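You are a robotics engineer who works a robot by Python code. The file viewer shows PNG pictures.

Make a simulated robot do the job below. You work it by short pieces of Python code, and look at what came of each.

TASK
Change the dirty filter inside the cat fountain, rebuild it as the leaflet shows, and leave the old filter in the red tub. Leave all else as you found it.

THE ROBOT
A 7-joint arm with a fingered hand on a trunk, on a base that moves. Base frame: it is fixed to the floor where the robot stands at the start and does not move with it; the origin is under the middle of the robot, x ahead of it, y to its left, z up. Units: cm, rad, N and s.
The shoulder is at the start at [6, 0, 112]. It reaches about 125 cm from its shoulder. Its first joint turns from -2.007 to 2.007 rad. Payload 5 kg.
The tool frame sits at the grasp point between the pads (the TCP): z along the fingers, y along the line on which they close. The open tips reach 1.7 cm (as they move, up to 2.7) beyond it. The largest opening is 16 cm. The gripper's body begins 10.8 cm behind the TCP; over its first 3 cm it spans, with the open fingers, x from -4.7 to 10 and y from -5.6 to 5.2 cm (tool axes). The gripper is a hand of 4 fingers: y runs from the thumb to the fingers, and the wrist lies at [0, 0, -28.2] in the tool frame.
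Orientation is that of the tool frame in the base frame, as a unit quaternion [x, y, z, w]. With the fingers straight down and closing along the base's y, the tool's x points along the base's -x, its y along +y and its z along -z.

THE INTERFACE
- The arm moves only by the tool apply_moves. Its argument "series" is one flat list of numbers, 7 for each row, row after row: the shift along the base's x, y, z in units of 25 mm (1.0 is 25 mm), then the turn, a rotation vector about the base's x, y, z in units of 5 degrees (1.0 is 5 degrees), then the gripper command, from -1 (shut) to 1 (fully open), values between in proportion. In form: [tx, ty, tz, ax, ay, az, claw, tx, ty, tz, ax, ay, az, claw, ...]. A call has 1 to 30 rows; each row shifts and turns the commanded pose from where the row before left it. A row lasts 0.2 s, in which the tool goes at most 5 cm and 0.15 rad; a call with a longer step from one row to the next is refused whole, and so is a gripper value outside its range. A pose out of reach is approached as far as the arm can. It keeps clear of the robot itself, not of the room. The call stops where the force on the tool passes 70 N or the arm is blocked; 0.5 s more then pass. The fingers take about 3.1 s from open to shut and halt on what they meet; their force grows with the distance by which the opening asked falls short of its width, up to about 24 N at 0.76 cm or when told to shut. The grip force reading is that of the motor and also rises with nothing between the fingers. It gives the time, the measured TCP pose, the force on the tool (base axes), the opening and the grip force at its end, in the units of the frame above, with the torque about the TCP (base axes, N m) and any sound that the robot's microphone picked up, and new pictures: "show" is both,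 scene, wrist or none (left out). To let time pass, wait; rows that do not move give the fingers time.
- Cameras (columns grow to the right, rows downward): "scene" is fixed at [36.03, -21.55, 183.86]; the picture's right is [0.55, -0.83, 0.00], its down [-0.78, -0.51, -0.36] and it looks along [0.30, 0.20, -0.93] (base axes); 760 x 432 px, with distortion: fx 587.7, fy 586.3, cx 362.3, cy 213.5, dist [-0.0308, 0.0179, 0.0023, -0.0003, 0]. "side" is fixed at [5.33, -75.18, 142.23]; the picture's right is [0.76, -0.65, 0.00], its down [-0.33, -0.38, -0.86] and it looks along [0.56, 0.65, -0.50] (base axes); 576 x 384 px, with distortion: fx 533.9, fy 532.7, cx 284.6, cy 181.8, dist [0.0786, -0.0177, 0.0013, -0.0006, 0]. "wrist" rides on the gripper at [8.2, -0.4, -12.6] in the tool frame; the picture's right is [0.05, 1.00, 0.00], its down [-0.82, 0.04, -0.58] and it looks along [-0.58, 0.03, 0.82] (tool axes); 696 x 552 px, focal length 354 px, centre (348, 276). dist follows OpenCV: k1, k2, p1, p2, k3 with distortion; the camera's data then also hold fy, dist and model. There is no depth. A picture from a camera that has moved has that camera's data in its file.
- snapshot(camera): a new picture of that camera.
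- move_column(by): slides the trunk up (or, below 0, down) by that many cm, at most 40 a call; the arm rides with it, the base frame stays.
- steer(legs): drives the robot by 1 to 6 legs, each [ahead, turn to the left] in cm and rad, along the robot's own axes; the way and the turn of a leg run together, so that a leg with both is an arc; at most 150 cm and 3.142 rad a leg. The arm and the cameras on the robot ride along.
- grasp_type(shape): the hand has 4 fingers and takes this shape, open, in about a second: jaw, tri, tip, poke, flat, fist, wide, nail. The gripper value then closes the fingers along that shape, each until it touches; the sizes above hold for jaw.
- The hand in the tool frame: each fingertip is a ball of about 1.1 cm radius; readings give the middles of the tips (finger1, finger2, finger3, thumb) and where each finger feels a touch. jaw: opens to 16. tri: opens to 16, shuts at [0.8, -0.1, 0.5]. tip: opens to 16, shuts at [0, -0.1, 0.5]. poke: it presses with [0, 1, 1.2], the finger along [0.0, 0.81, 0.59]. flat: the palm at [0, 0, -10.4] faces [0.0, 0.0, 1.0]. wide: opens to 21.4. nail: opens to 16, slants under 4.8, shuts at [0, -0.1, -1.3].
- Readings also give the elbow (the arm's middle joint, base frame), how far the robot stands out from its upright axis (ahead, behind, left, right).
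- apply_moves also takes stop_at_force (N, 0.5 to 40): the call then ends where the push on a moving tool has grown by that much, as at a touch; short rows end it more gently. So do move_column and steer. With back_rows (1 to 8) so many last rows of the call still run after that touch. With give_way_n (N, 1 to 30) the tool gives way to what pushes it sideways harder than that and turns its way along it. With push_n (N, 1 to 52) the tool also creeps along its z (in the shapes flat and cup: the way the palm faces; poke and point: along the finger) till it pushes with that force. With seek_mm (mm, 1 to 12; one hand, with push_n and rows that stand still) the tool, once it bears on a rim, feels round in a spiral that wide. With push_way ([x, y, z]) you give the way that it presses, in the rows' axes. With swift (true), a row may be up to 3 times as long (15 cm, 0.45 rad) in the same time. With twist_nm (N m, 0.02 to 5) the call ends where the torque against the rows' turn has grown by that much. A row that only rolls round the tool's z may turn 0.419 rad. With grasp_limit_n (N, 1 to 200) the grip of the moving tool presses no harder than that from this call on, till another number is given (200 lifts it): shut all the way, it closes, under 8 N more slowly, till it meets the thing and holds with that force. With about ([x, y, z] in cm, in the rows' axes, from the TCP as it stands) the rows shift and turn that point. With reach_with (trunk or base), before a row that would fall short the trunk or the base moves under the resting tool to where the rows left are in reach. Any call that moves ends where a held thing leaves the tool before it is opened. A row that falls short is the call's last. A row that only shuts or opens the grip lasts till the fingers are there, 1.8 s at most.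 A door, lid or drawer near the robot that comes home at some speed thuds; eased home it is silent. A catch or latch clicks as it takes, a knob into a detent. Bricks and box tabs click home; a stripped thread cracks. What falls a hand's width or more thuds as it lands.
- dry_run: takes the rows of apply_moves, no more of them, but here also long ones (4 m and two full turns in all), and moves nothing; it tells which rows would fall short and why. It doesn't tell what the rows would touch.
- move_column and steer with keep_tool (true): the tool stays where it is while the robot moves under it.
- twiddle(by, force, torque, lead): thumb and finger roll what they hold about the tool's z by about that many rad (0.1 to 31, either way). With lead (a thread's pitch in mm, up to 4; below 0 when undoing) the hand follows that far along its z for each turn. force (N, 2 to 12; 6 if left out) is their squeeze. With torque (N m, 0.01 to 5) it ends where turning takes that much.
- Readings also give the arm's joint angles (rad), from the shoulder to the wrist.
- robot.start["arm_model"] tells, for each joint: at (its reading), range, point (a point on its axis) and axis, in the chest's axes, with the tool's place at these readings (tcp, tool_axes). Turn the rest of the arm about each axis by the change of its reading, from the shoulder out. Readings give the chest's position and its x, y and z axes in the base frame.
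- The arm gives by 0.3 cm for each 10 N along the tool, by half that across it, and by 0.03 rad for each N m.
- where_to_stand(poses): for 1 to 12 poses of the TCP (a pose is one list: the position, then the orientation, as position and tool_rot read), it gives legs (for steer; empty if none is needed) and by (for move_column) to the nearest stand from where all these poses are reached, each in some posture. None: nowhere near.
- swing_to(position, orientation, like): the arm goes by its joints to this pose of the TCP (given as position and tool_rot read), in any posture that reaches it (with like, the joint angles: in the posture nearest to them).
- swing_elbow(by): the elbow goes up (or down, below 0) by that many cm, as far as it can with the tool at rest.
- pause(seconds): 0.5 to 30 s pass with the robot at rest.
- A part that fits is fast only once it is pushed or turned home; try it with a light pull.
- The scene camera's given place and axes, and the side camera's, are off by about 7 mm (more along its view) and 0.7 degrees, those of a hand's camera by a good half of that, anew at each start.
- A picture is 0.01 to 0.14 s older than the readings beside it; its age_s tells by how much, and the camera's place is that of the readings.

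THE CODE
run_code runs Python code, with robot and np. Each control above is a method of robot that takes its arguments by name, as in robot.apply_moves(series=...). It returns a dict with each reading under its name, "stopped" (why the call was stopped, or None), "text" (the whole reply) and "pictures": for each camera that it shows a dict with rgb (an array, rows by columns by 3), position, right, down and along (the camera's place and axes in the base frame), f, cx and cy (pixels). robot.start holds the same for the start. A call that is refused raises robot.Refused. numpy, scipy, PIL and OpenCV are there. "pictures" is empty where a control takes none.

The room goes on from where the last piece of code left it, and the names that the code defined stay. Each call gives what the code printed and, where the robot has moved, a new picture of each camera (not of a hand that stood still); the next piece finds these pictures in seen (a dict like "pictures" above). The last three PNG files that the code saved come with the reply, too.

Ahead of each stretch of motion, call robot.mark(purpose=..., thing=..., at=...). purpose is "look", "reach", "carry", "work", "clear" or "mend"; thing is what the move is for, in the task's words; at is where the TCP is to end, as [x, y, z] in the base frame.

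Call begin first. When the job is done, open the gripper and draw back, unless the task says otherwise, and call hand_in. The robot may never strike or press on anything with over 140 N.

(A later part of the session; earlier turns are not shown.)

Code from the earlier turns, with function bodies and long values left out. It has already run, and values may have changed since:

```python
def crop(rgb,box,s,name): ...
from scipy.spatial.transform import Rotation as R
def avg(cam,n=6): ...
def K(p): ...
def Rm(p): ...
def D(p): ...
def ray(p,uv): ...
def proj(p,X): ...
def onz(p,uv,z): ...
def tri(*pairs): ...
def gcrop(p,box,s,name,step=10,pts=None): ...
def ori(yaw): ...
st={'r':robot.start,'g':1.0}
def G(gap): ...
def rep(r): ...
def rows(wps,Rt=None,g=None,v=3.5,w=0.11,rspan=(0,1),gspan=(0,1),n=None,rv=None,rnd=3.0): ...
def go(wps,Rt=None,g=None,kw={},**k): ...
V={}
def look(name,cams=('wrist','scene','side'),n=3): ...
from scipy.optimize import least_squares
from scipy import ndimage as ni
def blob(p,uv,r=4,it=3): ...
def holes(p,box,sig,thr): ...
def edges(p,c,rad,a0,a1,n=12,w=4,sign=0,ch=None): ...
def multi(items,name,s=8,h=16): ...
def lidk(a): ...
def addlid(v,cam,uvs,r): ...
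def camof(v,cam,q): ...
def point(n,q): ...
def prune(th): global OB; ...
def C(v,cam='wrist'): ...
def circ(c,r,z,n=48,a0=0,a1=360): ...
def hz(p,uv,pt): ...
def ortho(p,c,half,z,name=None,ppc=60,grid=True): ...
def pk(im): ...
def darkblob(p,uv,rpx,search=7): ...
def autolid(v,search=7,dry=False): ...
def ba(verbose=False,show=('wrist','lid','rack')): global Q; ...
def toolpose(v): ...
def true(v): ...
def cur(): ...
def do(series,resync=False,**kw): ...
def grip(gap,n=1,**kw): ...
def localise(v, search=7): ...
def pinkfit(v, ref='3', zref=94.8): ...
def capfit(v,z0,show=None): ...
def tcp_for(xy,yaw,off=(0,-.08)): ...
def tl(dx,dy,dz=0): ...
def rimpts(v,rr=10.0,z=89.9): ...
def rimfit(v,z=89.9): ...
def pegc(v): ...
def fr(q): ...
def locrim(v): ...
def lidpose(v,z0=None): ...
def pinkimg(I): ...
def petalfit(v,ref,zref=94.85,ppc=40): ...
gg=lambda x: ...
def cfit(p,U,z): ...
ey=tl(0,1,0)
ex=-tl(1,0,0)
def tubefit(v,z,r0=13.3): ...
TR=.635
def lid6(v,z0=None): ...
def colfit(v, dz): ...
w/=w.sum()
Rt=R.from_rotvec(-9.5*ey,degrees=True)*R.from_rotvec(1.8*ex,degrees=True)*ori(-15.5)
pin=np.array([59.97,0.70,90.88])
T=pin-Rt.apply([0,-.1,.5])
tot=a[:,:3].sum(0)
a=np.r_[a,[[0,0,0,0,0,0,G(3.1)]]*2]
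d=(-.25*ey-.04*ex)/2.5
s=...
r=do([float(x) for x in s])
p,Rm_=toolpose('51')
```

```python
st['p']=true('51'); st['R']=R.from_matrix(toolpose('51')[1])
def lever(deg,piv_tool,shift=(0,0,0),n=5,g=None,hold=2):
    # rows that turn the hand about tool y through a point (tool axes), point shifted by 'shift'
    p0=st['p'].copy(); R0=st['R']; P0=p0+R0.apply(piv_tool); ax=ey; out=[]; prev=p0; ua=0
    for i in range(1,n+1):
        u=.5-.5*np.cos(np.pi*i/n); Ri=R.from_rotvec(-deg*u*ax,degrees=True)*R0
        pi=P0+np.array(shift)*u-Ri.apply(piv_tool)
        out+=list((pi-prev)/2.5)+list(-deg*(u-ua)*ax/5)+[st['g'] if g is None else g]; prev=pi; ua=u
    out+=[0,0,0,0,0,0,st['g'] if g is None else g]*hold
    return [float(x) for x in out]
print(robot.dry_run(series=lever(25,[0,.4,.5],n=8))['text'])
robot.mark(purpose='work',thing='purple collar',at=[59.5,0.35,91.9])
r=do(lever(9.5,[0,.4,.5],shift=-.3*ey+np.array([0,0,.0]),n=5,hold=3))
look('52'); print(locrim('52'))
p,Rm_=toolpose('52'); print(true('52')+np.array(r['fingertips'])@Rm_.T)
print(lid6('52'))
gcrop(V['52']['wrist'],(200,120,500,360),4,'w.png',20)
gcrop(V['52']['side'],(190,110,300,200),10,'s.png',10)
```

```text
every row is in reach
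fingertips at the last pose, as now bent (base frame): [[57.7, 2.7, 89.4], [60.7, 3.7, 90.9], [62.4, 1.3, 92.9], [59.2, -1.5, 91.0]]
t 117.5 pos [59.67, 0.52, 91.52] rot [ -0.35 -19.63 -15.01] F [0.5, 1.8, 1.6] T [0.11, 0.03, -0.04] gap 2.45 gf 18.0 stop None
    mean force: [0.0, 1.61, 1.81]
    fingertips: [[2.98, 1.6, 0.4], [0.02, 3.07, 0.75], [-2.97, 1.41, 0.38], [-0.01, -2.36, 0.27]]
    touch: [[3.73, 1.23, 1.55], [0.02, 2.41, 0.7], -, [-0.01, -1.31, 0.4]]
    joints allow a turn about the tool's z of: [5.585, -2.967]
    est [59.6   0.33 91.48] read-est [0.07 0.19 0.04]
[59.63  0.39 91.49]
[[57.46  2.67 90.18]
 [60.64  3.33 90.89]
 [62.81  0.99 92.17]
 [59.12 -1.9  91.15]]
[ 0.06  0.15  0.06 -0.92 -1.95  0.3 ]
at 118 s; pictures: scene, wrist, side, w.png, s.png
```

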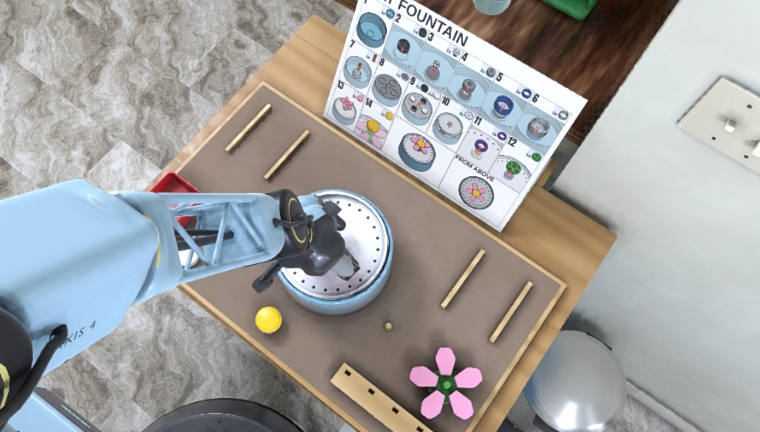

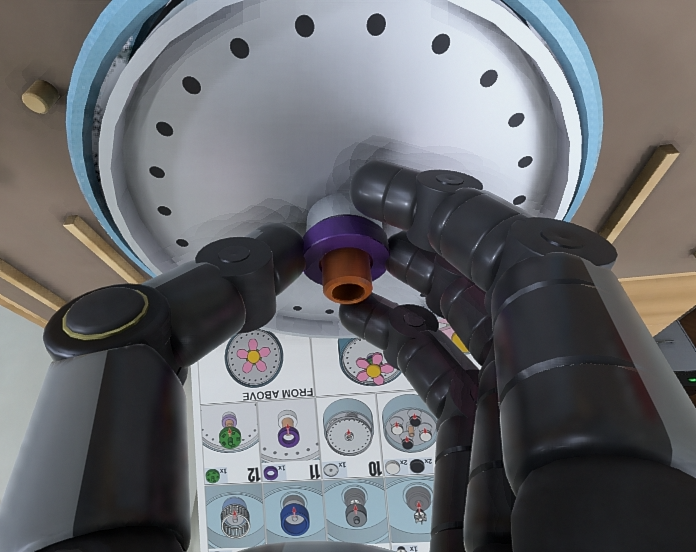

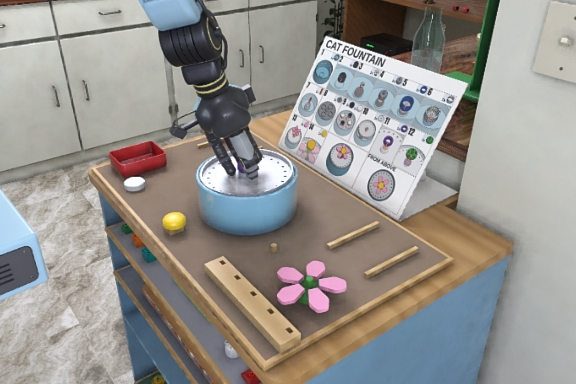

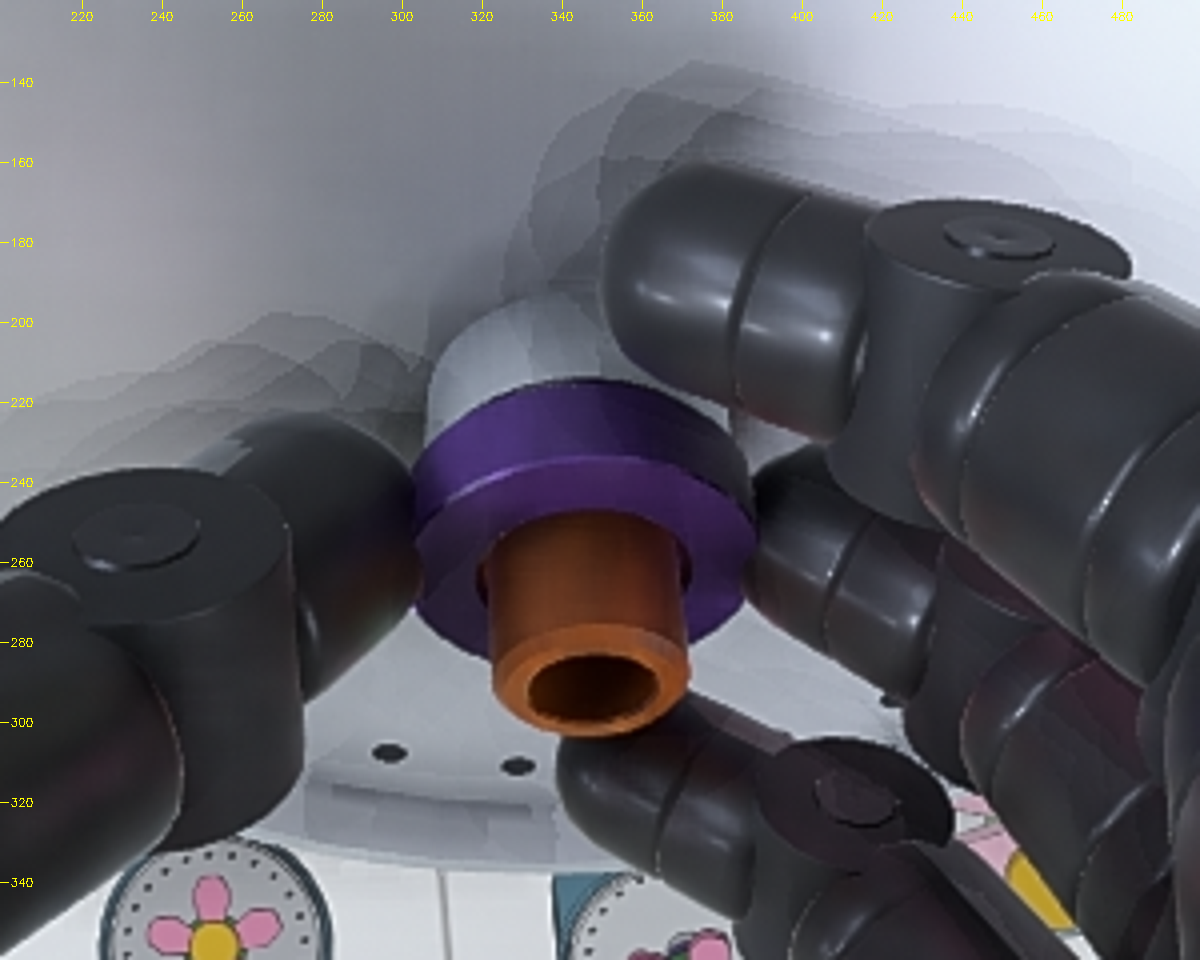

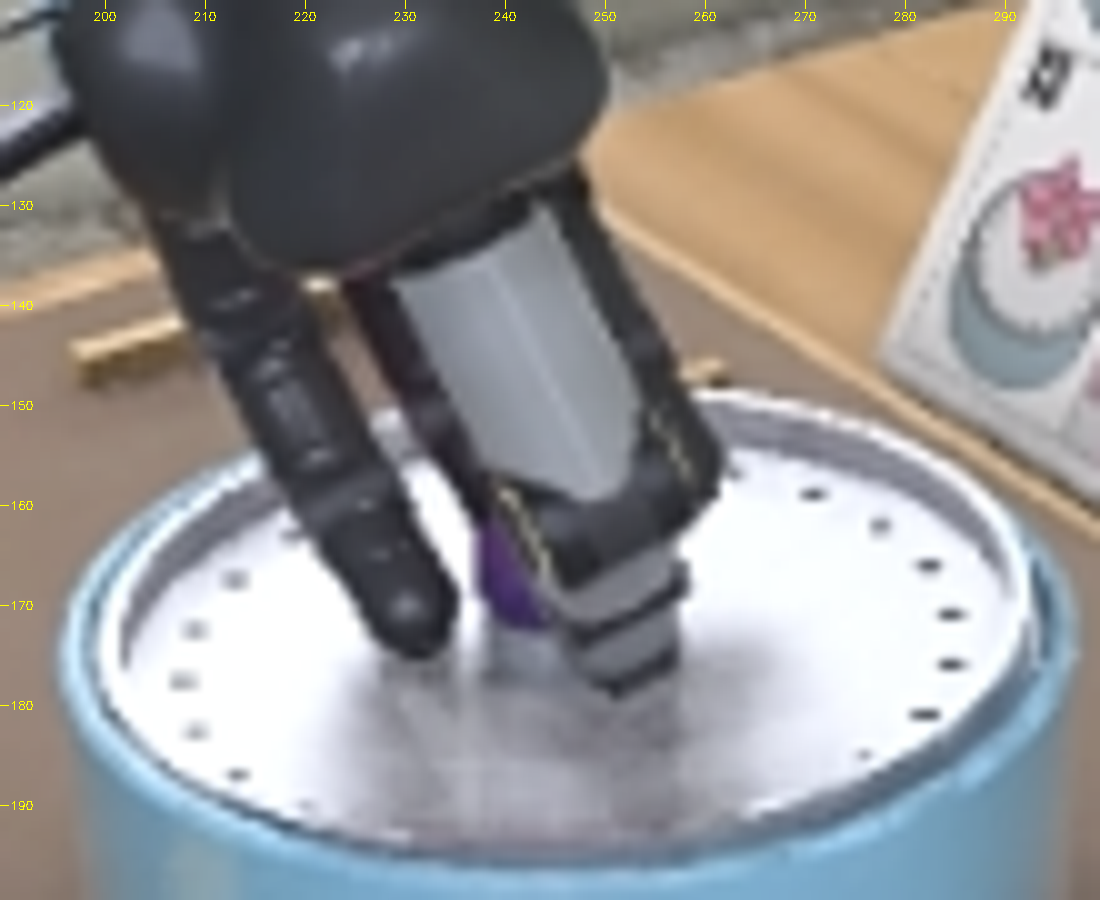

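```python
st['p']=true('52'); st['R']=R.from_matrix(toolpose('52')[1])
r=do(lever(7,[0,.4,.5],shift=-.08*ex+.06*ey+np.array([0,0,.33]),n=5,hold=3))
look('53'); print(locrim('53'))
p,Rm_=toolpose('53'); print(true('53')+np.array(r['fingertips'])@Rm_.T)
try: print(lid6('53'))
except Exception as e: print(e)
gcrop(V['53']['wrist'],(200,120,500,360),4,'w.png',20)
gcrop(V['53']['side'],(190,110,300,200),10,'s.png',10)
```

```text
t 120.0 pos [59.62, 0.51, 91.75] rot [ -1.51 -26.19 -14.83] F [-2.3, -0.3, 1.1] T [0.19, 0.22, 0.03] gap 2.44 gf 17.6 stop None
    mean force: [-0.59, -0.12, 0.23]
    fingertips: [[3.01, 1.48, 0.35], [0.02, 3.07, 0.75], [-2.97, 1.41, 0.38], [0.01, -2.28, 0.38]]
    touch: [[3.67, 1.23, 1.47], [-0.02, 2.32, 0.72], -, [0.02, -1.4, 0.47]]
    joints allow a turn about the tool's z of: [5.585, -3.316]
    est [59.51  0.49 91.8 ] read-est [ 0.11  0.02 -0.05]
[59.56  0.45 91.79]
[[57.48  2.58 90.2 ]
 [60.64  3.37 91.21]
 [62.65  1.07 92.8 ]
 [59.14 -1.78 91.36]]
[ 0.09  0.13  0.14 -2.47 -3.67 -0.02]
at 120 s; pictures: scene, wrist, side, w.png, s.png
```

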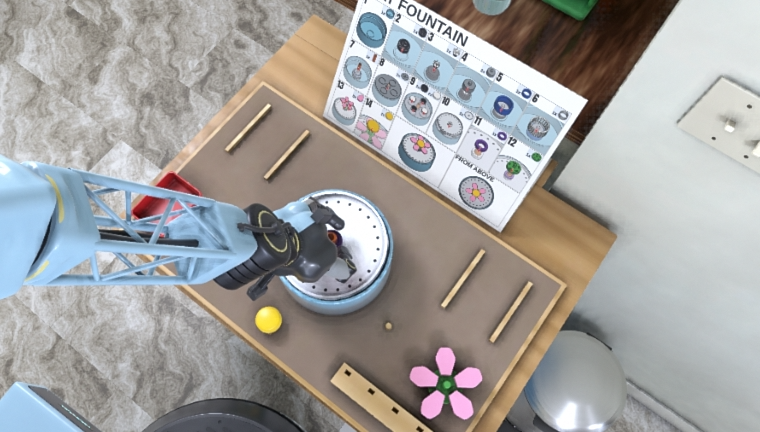

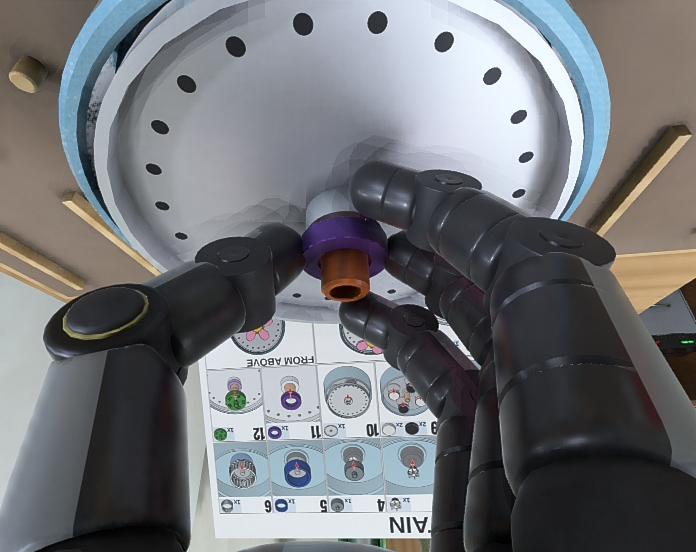

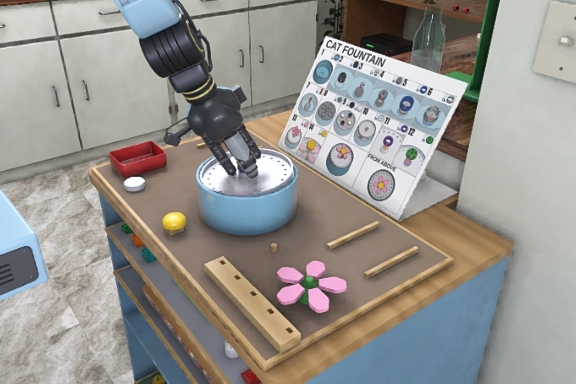

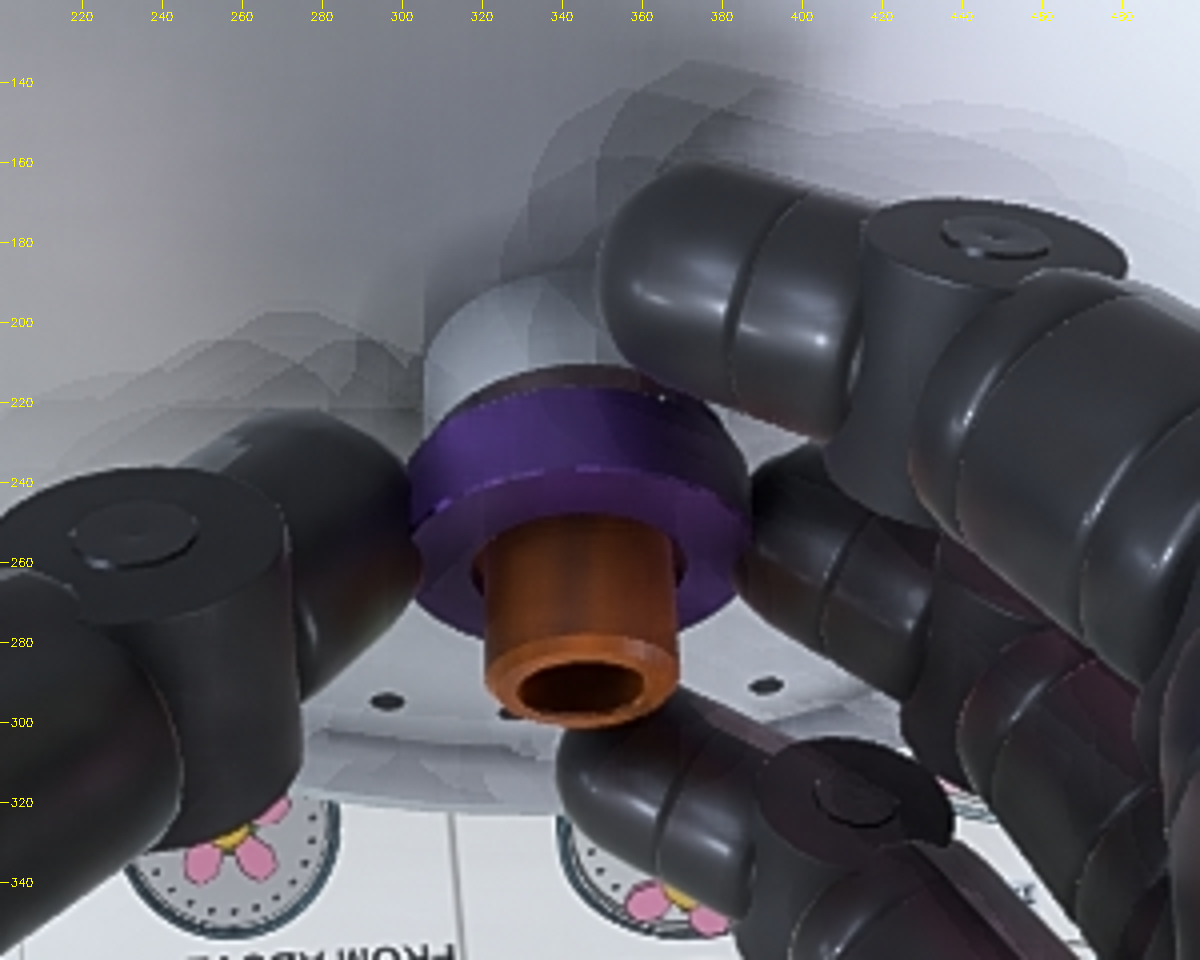

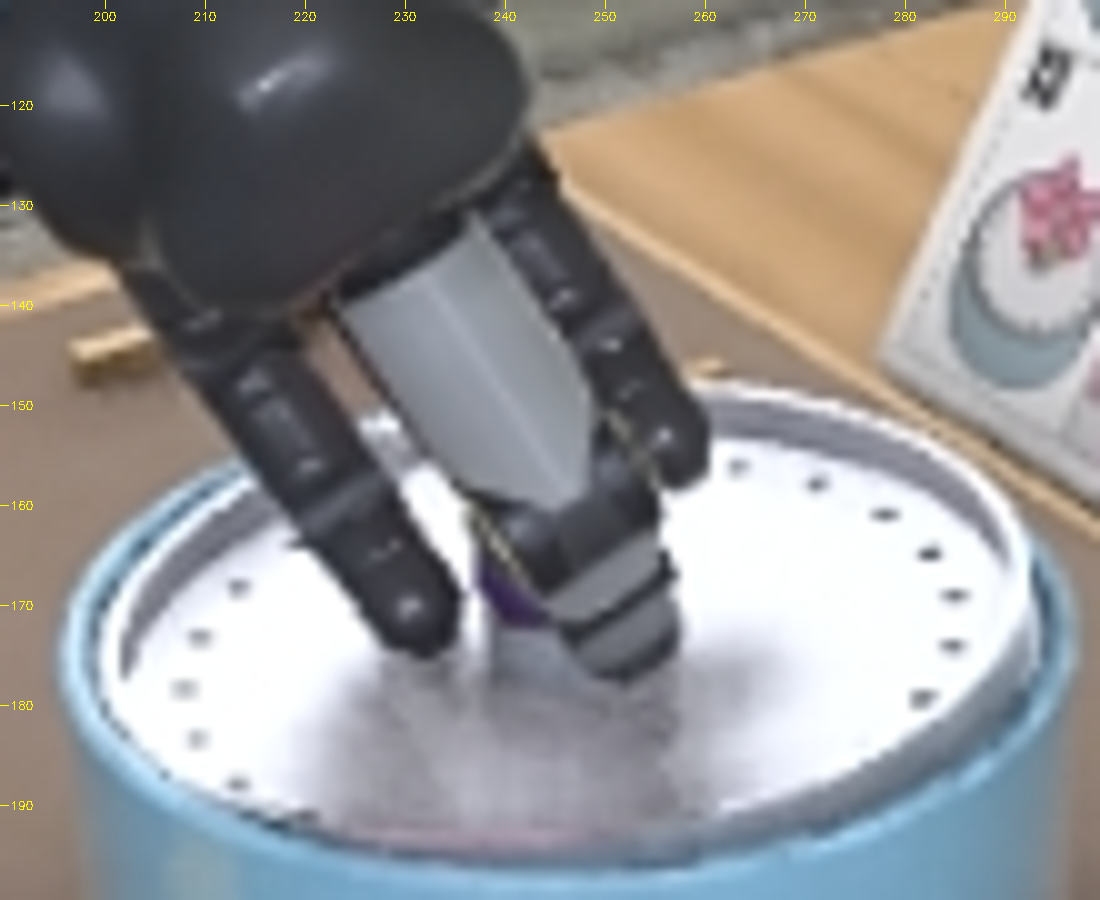

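```python
def colview(v,top,tilt,name,dcol=0):
    p=C(v); n=np.array([np.tan(np.radians(tilt[0])),np.tan(np.radians(tilt[1])),1]); n/=np.linalg.norm(n)
    Rr=R.align_vectors([n],[[0,0,1]])[0]; pts=[]
    for r_,h in ((TR,0),(1.0,-.2),(1.86,-1.4+dcol),(1.86,-2.35+dcol)):
        a=np.radians(np.arange(0,360,10)); pts+=list(top+Rr.apply(np.c_[r_*np.cos(a),r_*np.sin(a),np.full(len(a),h)]))
    gcrop(p,(270,180,420,320),8,name,20,proj(p,np.array(pts)))
def holefit(v,u0):
    p=C(v); g=p['rgb'].astype(float); x0,y0=u0; h=24; s=g[y0-h:y0+h,x0-h:x0+h]
    m=(s[...,0]<60)&(s[...,0]>1.5*s[...,2]+5); m=ni.binary_opening(m,iterations=2); lab,n=ni.label(m); i=lab[h,h]; m=ni.binary_fill_holes(lab==i)
    yy,xx=np.nonzero(m); w=xx.max()-xx.min()+1; c=(x0-h+xx.mean(),y0-h+yy.mean()); dep=2*TR*p['f']/w
    O,d=ray(p,c); return O+d*dep/(d@p['along']),c,w
for v,u in (('51',(348,287)),('52',(348,292)),('53',(344,291))):
    X_,c,w=holefit(v,u); O,d=ray(C(v),c); print(v,X_,c,w,'on x=59.95:',O+d*(59.95-O[0])/d[0])
colview('53',np.array([59.9,0.75,93.1]),(-1,0),'w.png')
colview('51',np.array([60.0,1.0,92.8]),(0,2),'w1.png')
```

```text
51 [61.26  0.99 91.72] (np.float64(349.1368209255533), np.float64(287.2414486921529)) 29 on x=59.95: [59.95  1.21 92.97]
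52 [60.74  0.78 92.38] (np.float64(347.6666666666667), np.float64(291.4909560723514)) 30 on x=59.95: [59.95  0.93 92.89]
53 [60.55  0.76 92.78] (np.float64(344.92255892255895), np.float64(291.57575757575756)) 30 on x=59.95: [59.95  0.88 93.08]
at 120 s; pictures: w.png, w1.png
```

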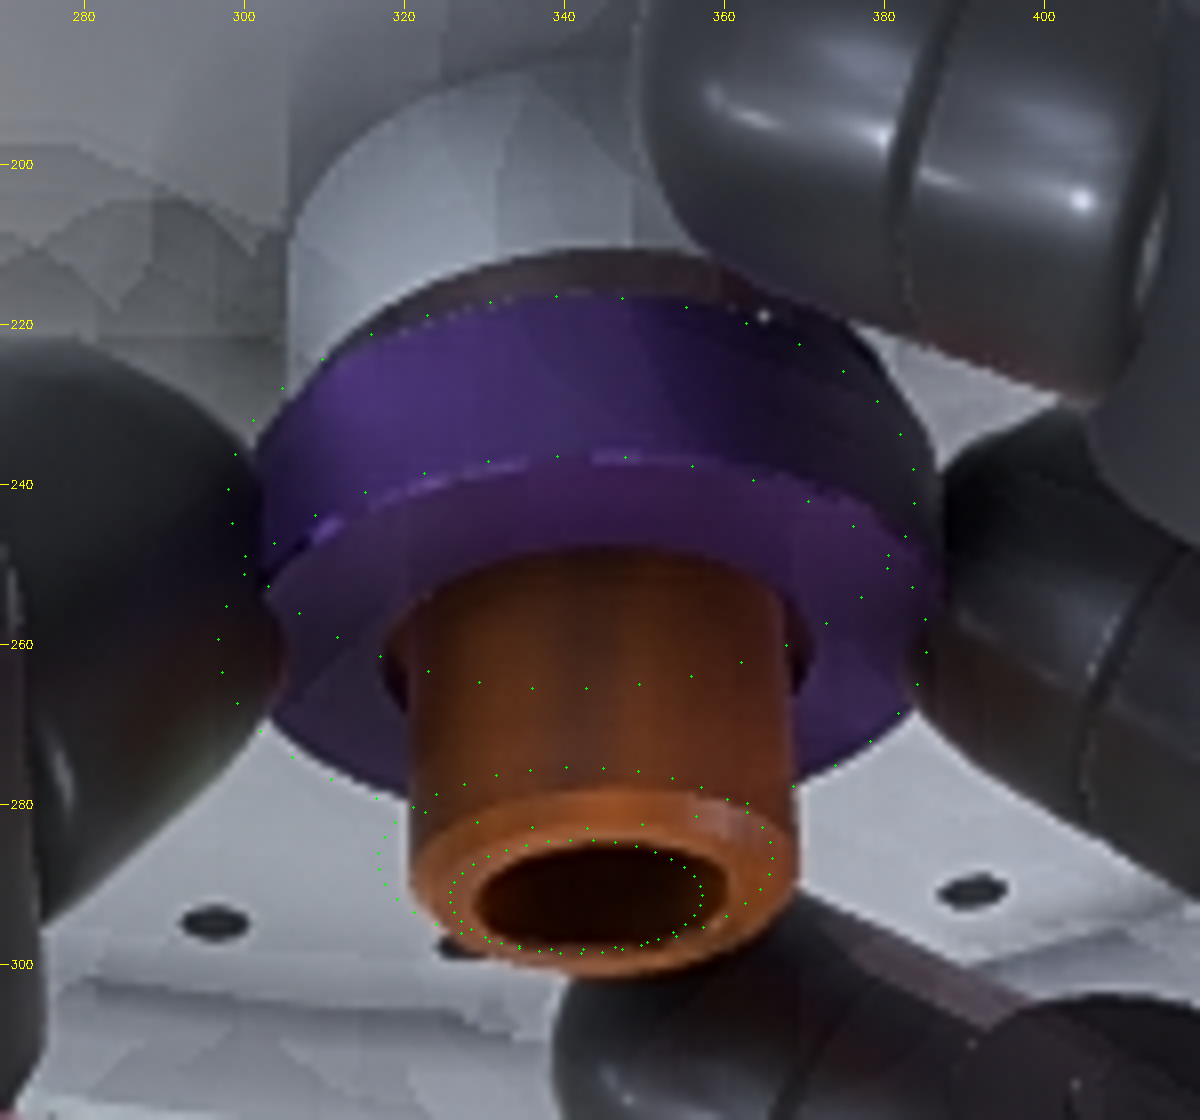

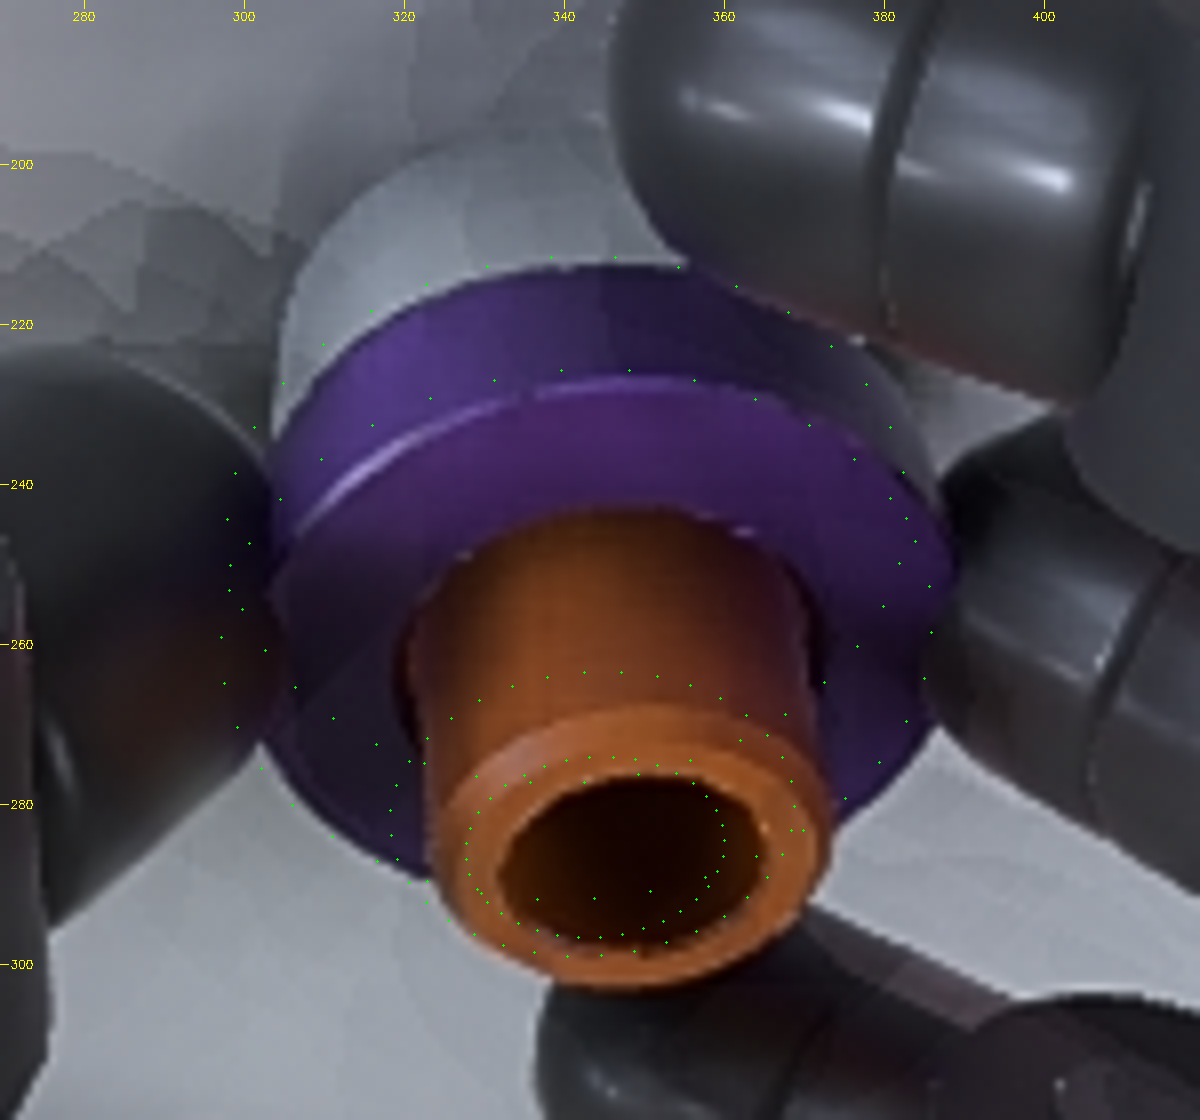

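```python
st['p']=true('53'); st['R']=R.from_matrix(toolpose('53')[1])
r=do(lever(6,[0,.4,.5],shift=-.08*ex+np.array([0,0,.25]),n=4,hold=3))
look('54'); print(locrim('54'))
p,Rm_=toolpose('54'); print(true('54')+np.array(r['fingertips'])@Rm_.T)
try: print(lid6('54'))
except Exception as e: print(e)
gcrop(V['54']['wrist'],(270,180,420,320),8,'w.png',20)
gcrop(V['54']['side'],(190,110,300,200),10,'s.png',10)
```

```text
t 121.8 pos [59.42, 0.62, 92.1] rot [ -2.45 -32.26 -14.79] F [-0.9, -0.5, 2.1] T [0.06, 0.01, 0.0] gap 2.47 gf 18.1 stop None
    mean force: [-0.26, 0.37, 2.08]
    fingertips: [[3.02, 1.76, 0.37], [0.02, 3.07, 0.75], [-2.97, 1.41, 0.38], [0.01, -2.28, 0.38]]
    touch: [[3.7, 1.51, 1.69], [0.03, 2.3, 0.73], -, [-0.04, -1.27, 0.39]]
    joints allow a turn about the tool's z of: [6.109, -3.491]
    heard: pop
    est [59.44  0.49 92.01] read-est [-0.02  0.13  0.09]
[59.48  0.46 92.16]
[[57.66  2.81 90.29]
 [60.63  3.35 91.61]
 [62.45  1.1  93.46]
 [59.09 -1.79 91.76]]
[ 0.04  0.07  0.11 -1.89 -3.41 -1.46]
at 122 s; pictures: scene, wrist, side, w.png, s.png
```

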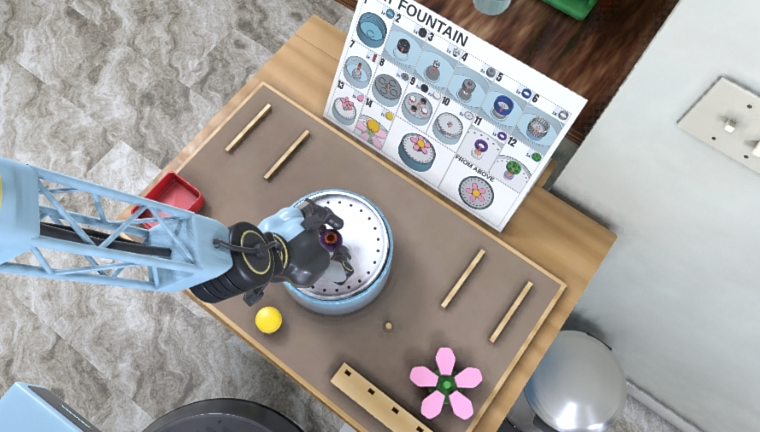

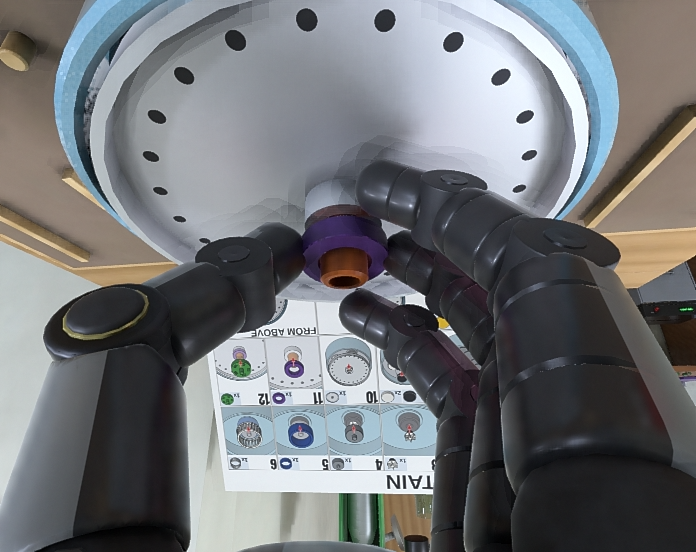

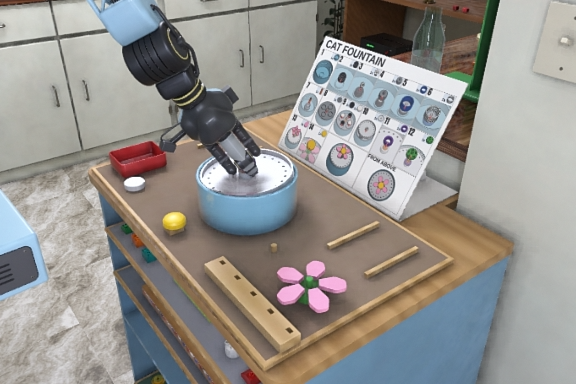

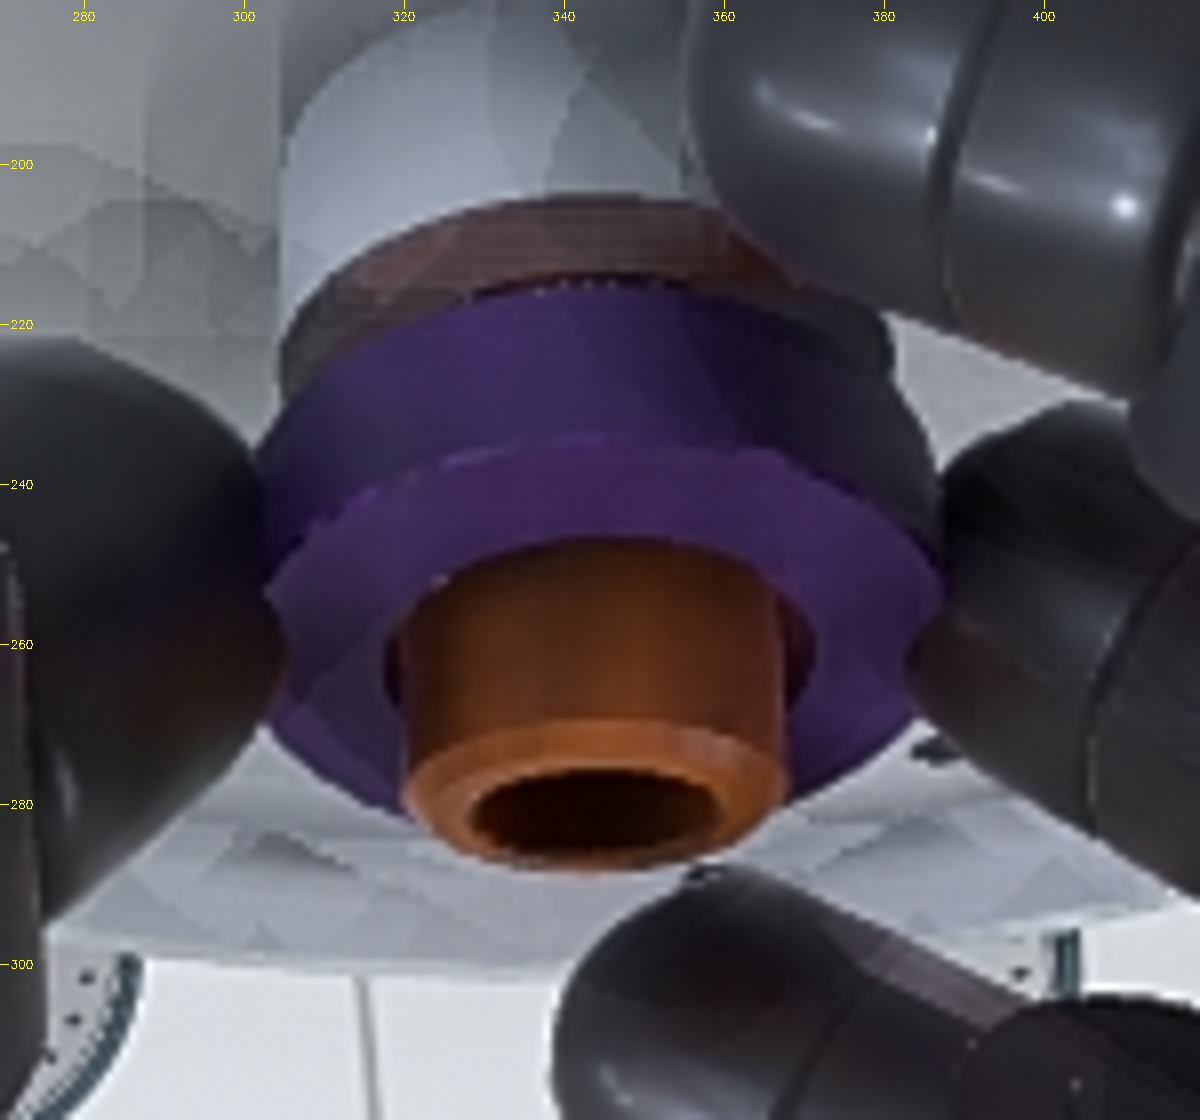

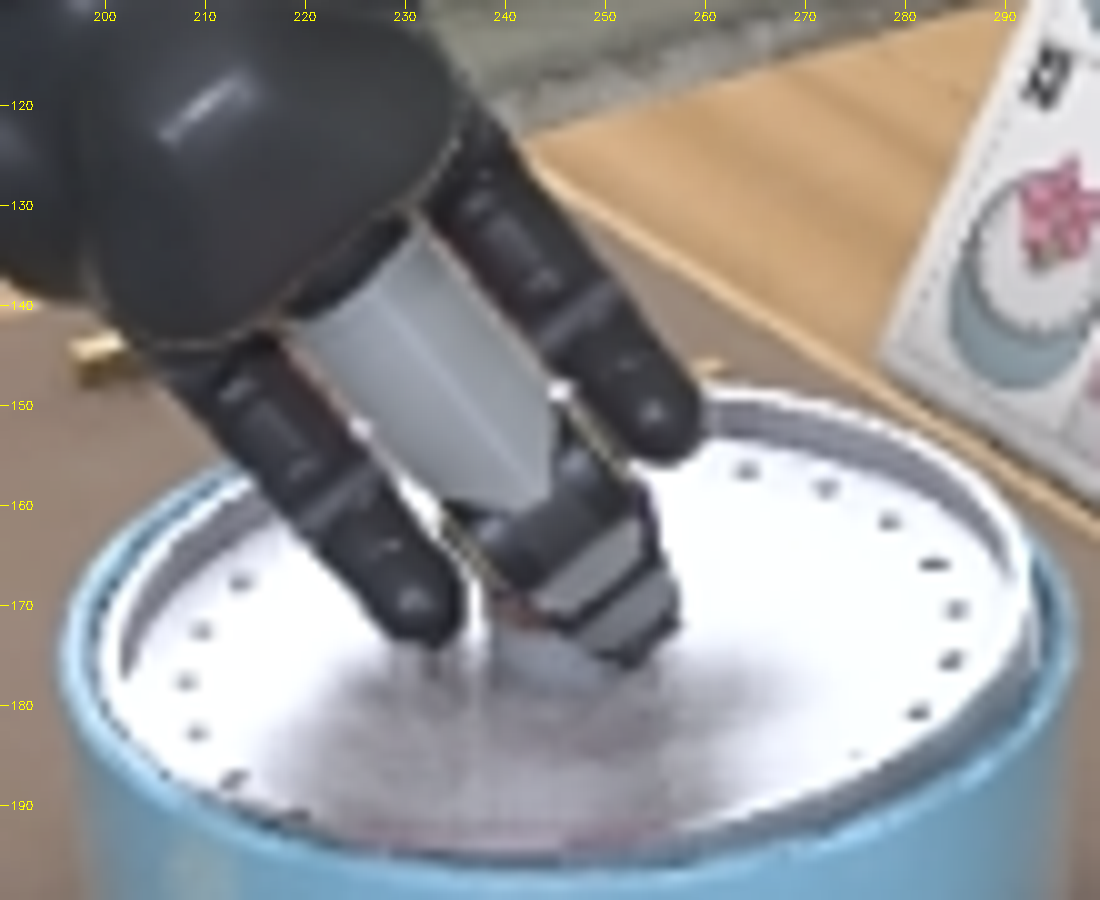

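```python
def cv_(L,box=(270,180),s=8): return np.array(L,float)/s+np.array(box)-.5
def bodyfit(p,sets,x0):
    def res(q):
        n=np.array([q[3],q[4],1]); n/=np.linalg.norm(n); o=[]
        for U,h,r_ in sets:
            cc=q[:3]+h*n
            for a in U:
                O,dd=ray(p,a); X_=O+dd*((cc-O)@n)/(dd@n); o.append(np.linalg.norm(X_-cc)-r_)
        return np.array(o)
    s=least_squares(res,np.r_[x0,0,0],loss='soft_l1',f_scale=.03); return s.x[:3],np.degrees(np.arctan(s.x[3:])),np.round(s.fun,2)
p=C('54')
top=cv_([(305,530),(380,480),(450,458),(590,435),(770,452),(300,765),(400,815),(790,803),(880,750)])
bot=cv_([(300,400),(400,320),(540,280),(620,275),(740,295),(850,350)])
hol=cv_([(385,660),(815,655),(600,537),(440,580),(740,565)])
print(bodyfit(p,[(top,0,1.86),(bot,-.95,1.86),(hol,0,1.15)],[59.9,.8,92]))
th=cv_([(470,815),(725,810),(600,770),(595,850),(510,782),(690,782),(510,840),(685,838)])
print(bodyfit(p,[(th,0,TR)],[59.9,.8,92.8]))
O,d=ray(p,cv_([(597,810)])[0]); print(O+d*(92.8-O[2])/d[2])
Rm_=toolpose('54')[1]; print(true('54')+Rm_@np.array([0,.4,.55]))
gcrop(V['54']['scene'],(120,80,340,300),5,'s.png',20)
```

```text
(array([59.73,  0.91, 92.16]), array([-9.31,  4.56]), array([ 0.01,  0.02, -0.  , -0.  ,  0.01,  0.01, -0.01,  0.  , -0.01,
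       -0.06,  0.01,  0.03,  0.04,  0.02, -0.02, -0.04, -0.01, -0.09,
       -0.06, -0.09]))
(array([59.4 ,  0.97, 93.14]), array([ 3.22, -0.3 ]), array([ 0.,  0.,  0.,  0., -0., -0., -0., -0.]))
[60.23  0.79 92.8 ]
[59.87  0.78 91.71]
at 122 s; pictures: s.png
```

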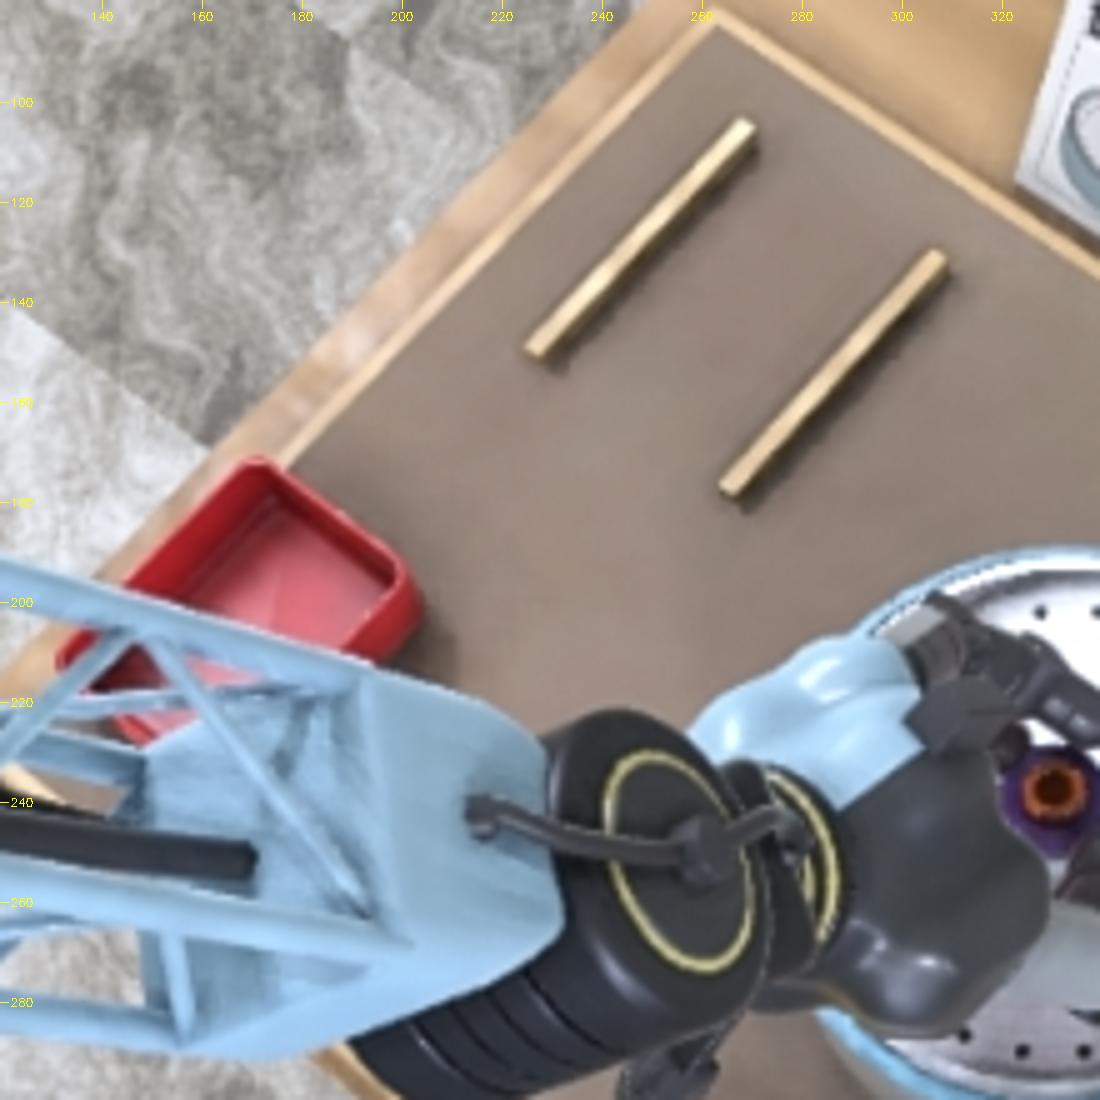

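```python
st['p']=true('54'); st['R']=R.from_matrix(toolpose('54')[1])
def piv(path,piv_tool,g=None):
    # path: list of (pivot position, Rotation) -> rows
    out=[]; pp=st['p'].copy(); Rp=st['R']
    for k,(P,Ri) in enumerate(path):
        pi=np.array(P)-Ri.apply(piv_tool)
        out+=list((pi-pp)/2.5)+list((Ri*Rp.inv()).as_rotvec(degrees=True)/5)+[st['g'] if g is None else (g[k] if np.ndim(g) else g)]; pp=pi; Rp=Ri
    return [float(x) for x in out]
pv=np.array([0,.4,.5]); P0=st['p']+st['R'].apply(pv); rv=10*ey+1.5*ex
path=[]
for u,dz in ((.25,0),(.7,.03),(1,.12),(1,.4),(1,.9),(1,1.6),(1,2.3),(1,2.7)):
    path.append((P0+u*np.array([.1,-.1,0])+[0,0,dz],R.from_rotvec(rv*u,degrees=True)*st['R']))
robot.mark(purpose='carry',thing='purple collar',at=[77.3,19.4,83.1])
r=do(piv(path,pv))
look('55'); print(locrim('55'))
try: print(lid6('55'))
except Exception as e: print(e)
gcrop(V['55']['wrist'],(270,150,420,320),7,'w.png',20)
gcrop(V['55']['side'],(190,100,300,200),10,'s.png',10)
```

```text
t 125.2 pos [59.58, 0.51, 94.6] rot [  0.35 -22.69 -15.4 ] F [-0.2, -0.3, 0.0] T [-0.03, -0.01, 0.0] gap 2.4 gf 15.4 stop None
    fingertips: [[3.04, 1.63, 0.32], [0.02, 3.07, 0.75], [-2.97, 1.41, 0.38], [0.01, -2.28, 0.38]]
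    touch: [-, [-0.01, 2.28, 0.7], -, [0.05, -1.32, 0.46]]
    joints allow a turn about the tool's z of: [5.585, -2.967]
    est [59.65  0.33 94.89] read-est [-0.07  0.18 -0.29]
[59.69  0.33 94.67]
[ 0.03  0.07  0.01 -0.01  0.15 -1.15]
at 125 s; pictures: scene, wrist, side, w.png, s.png
```

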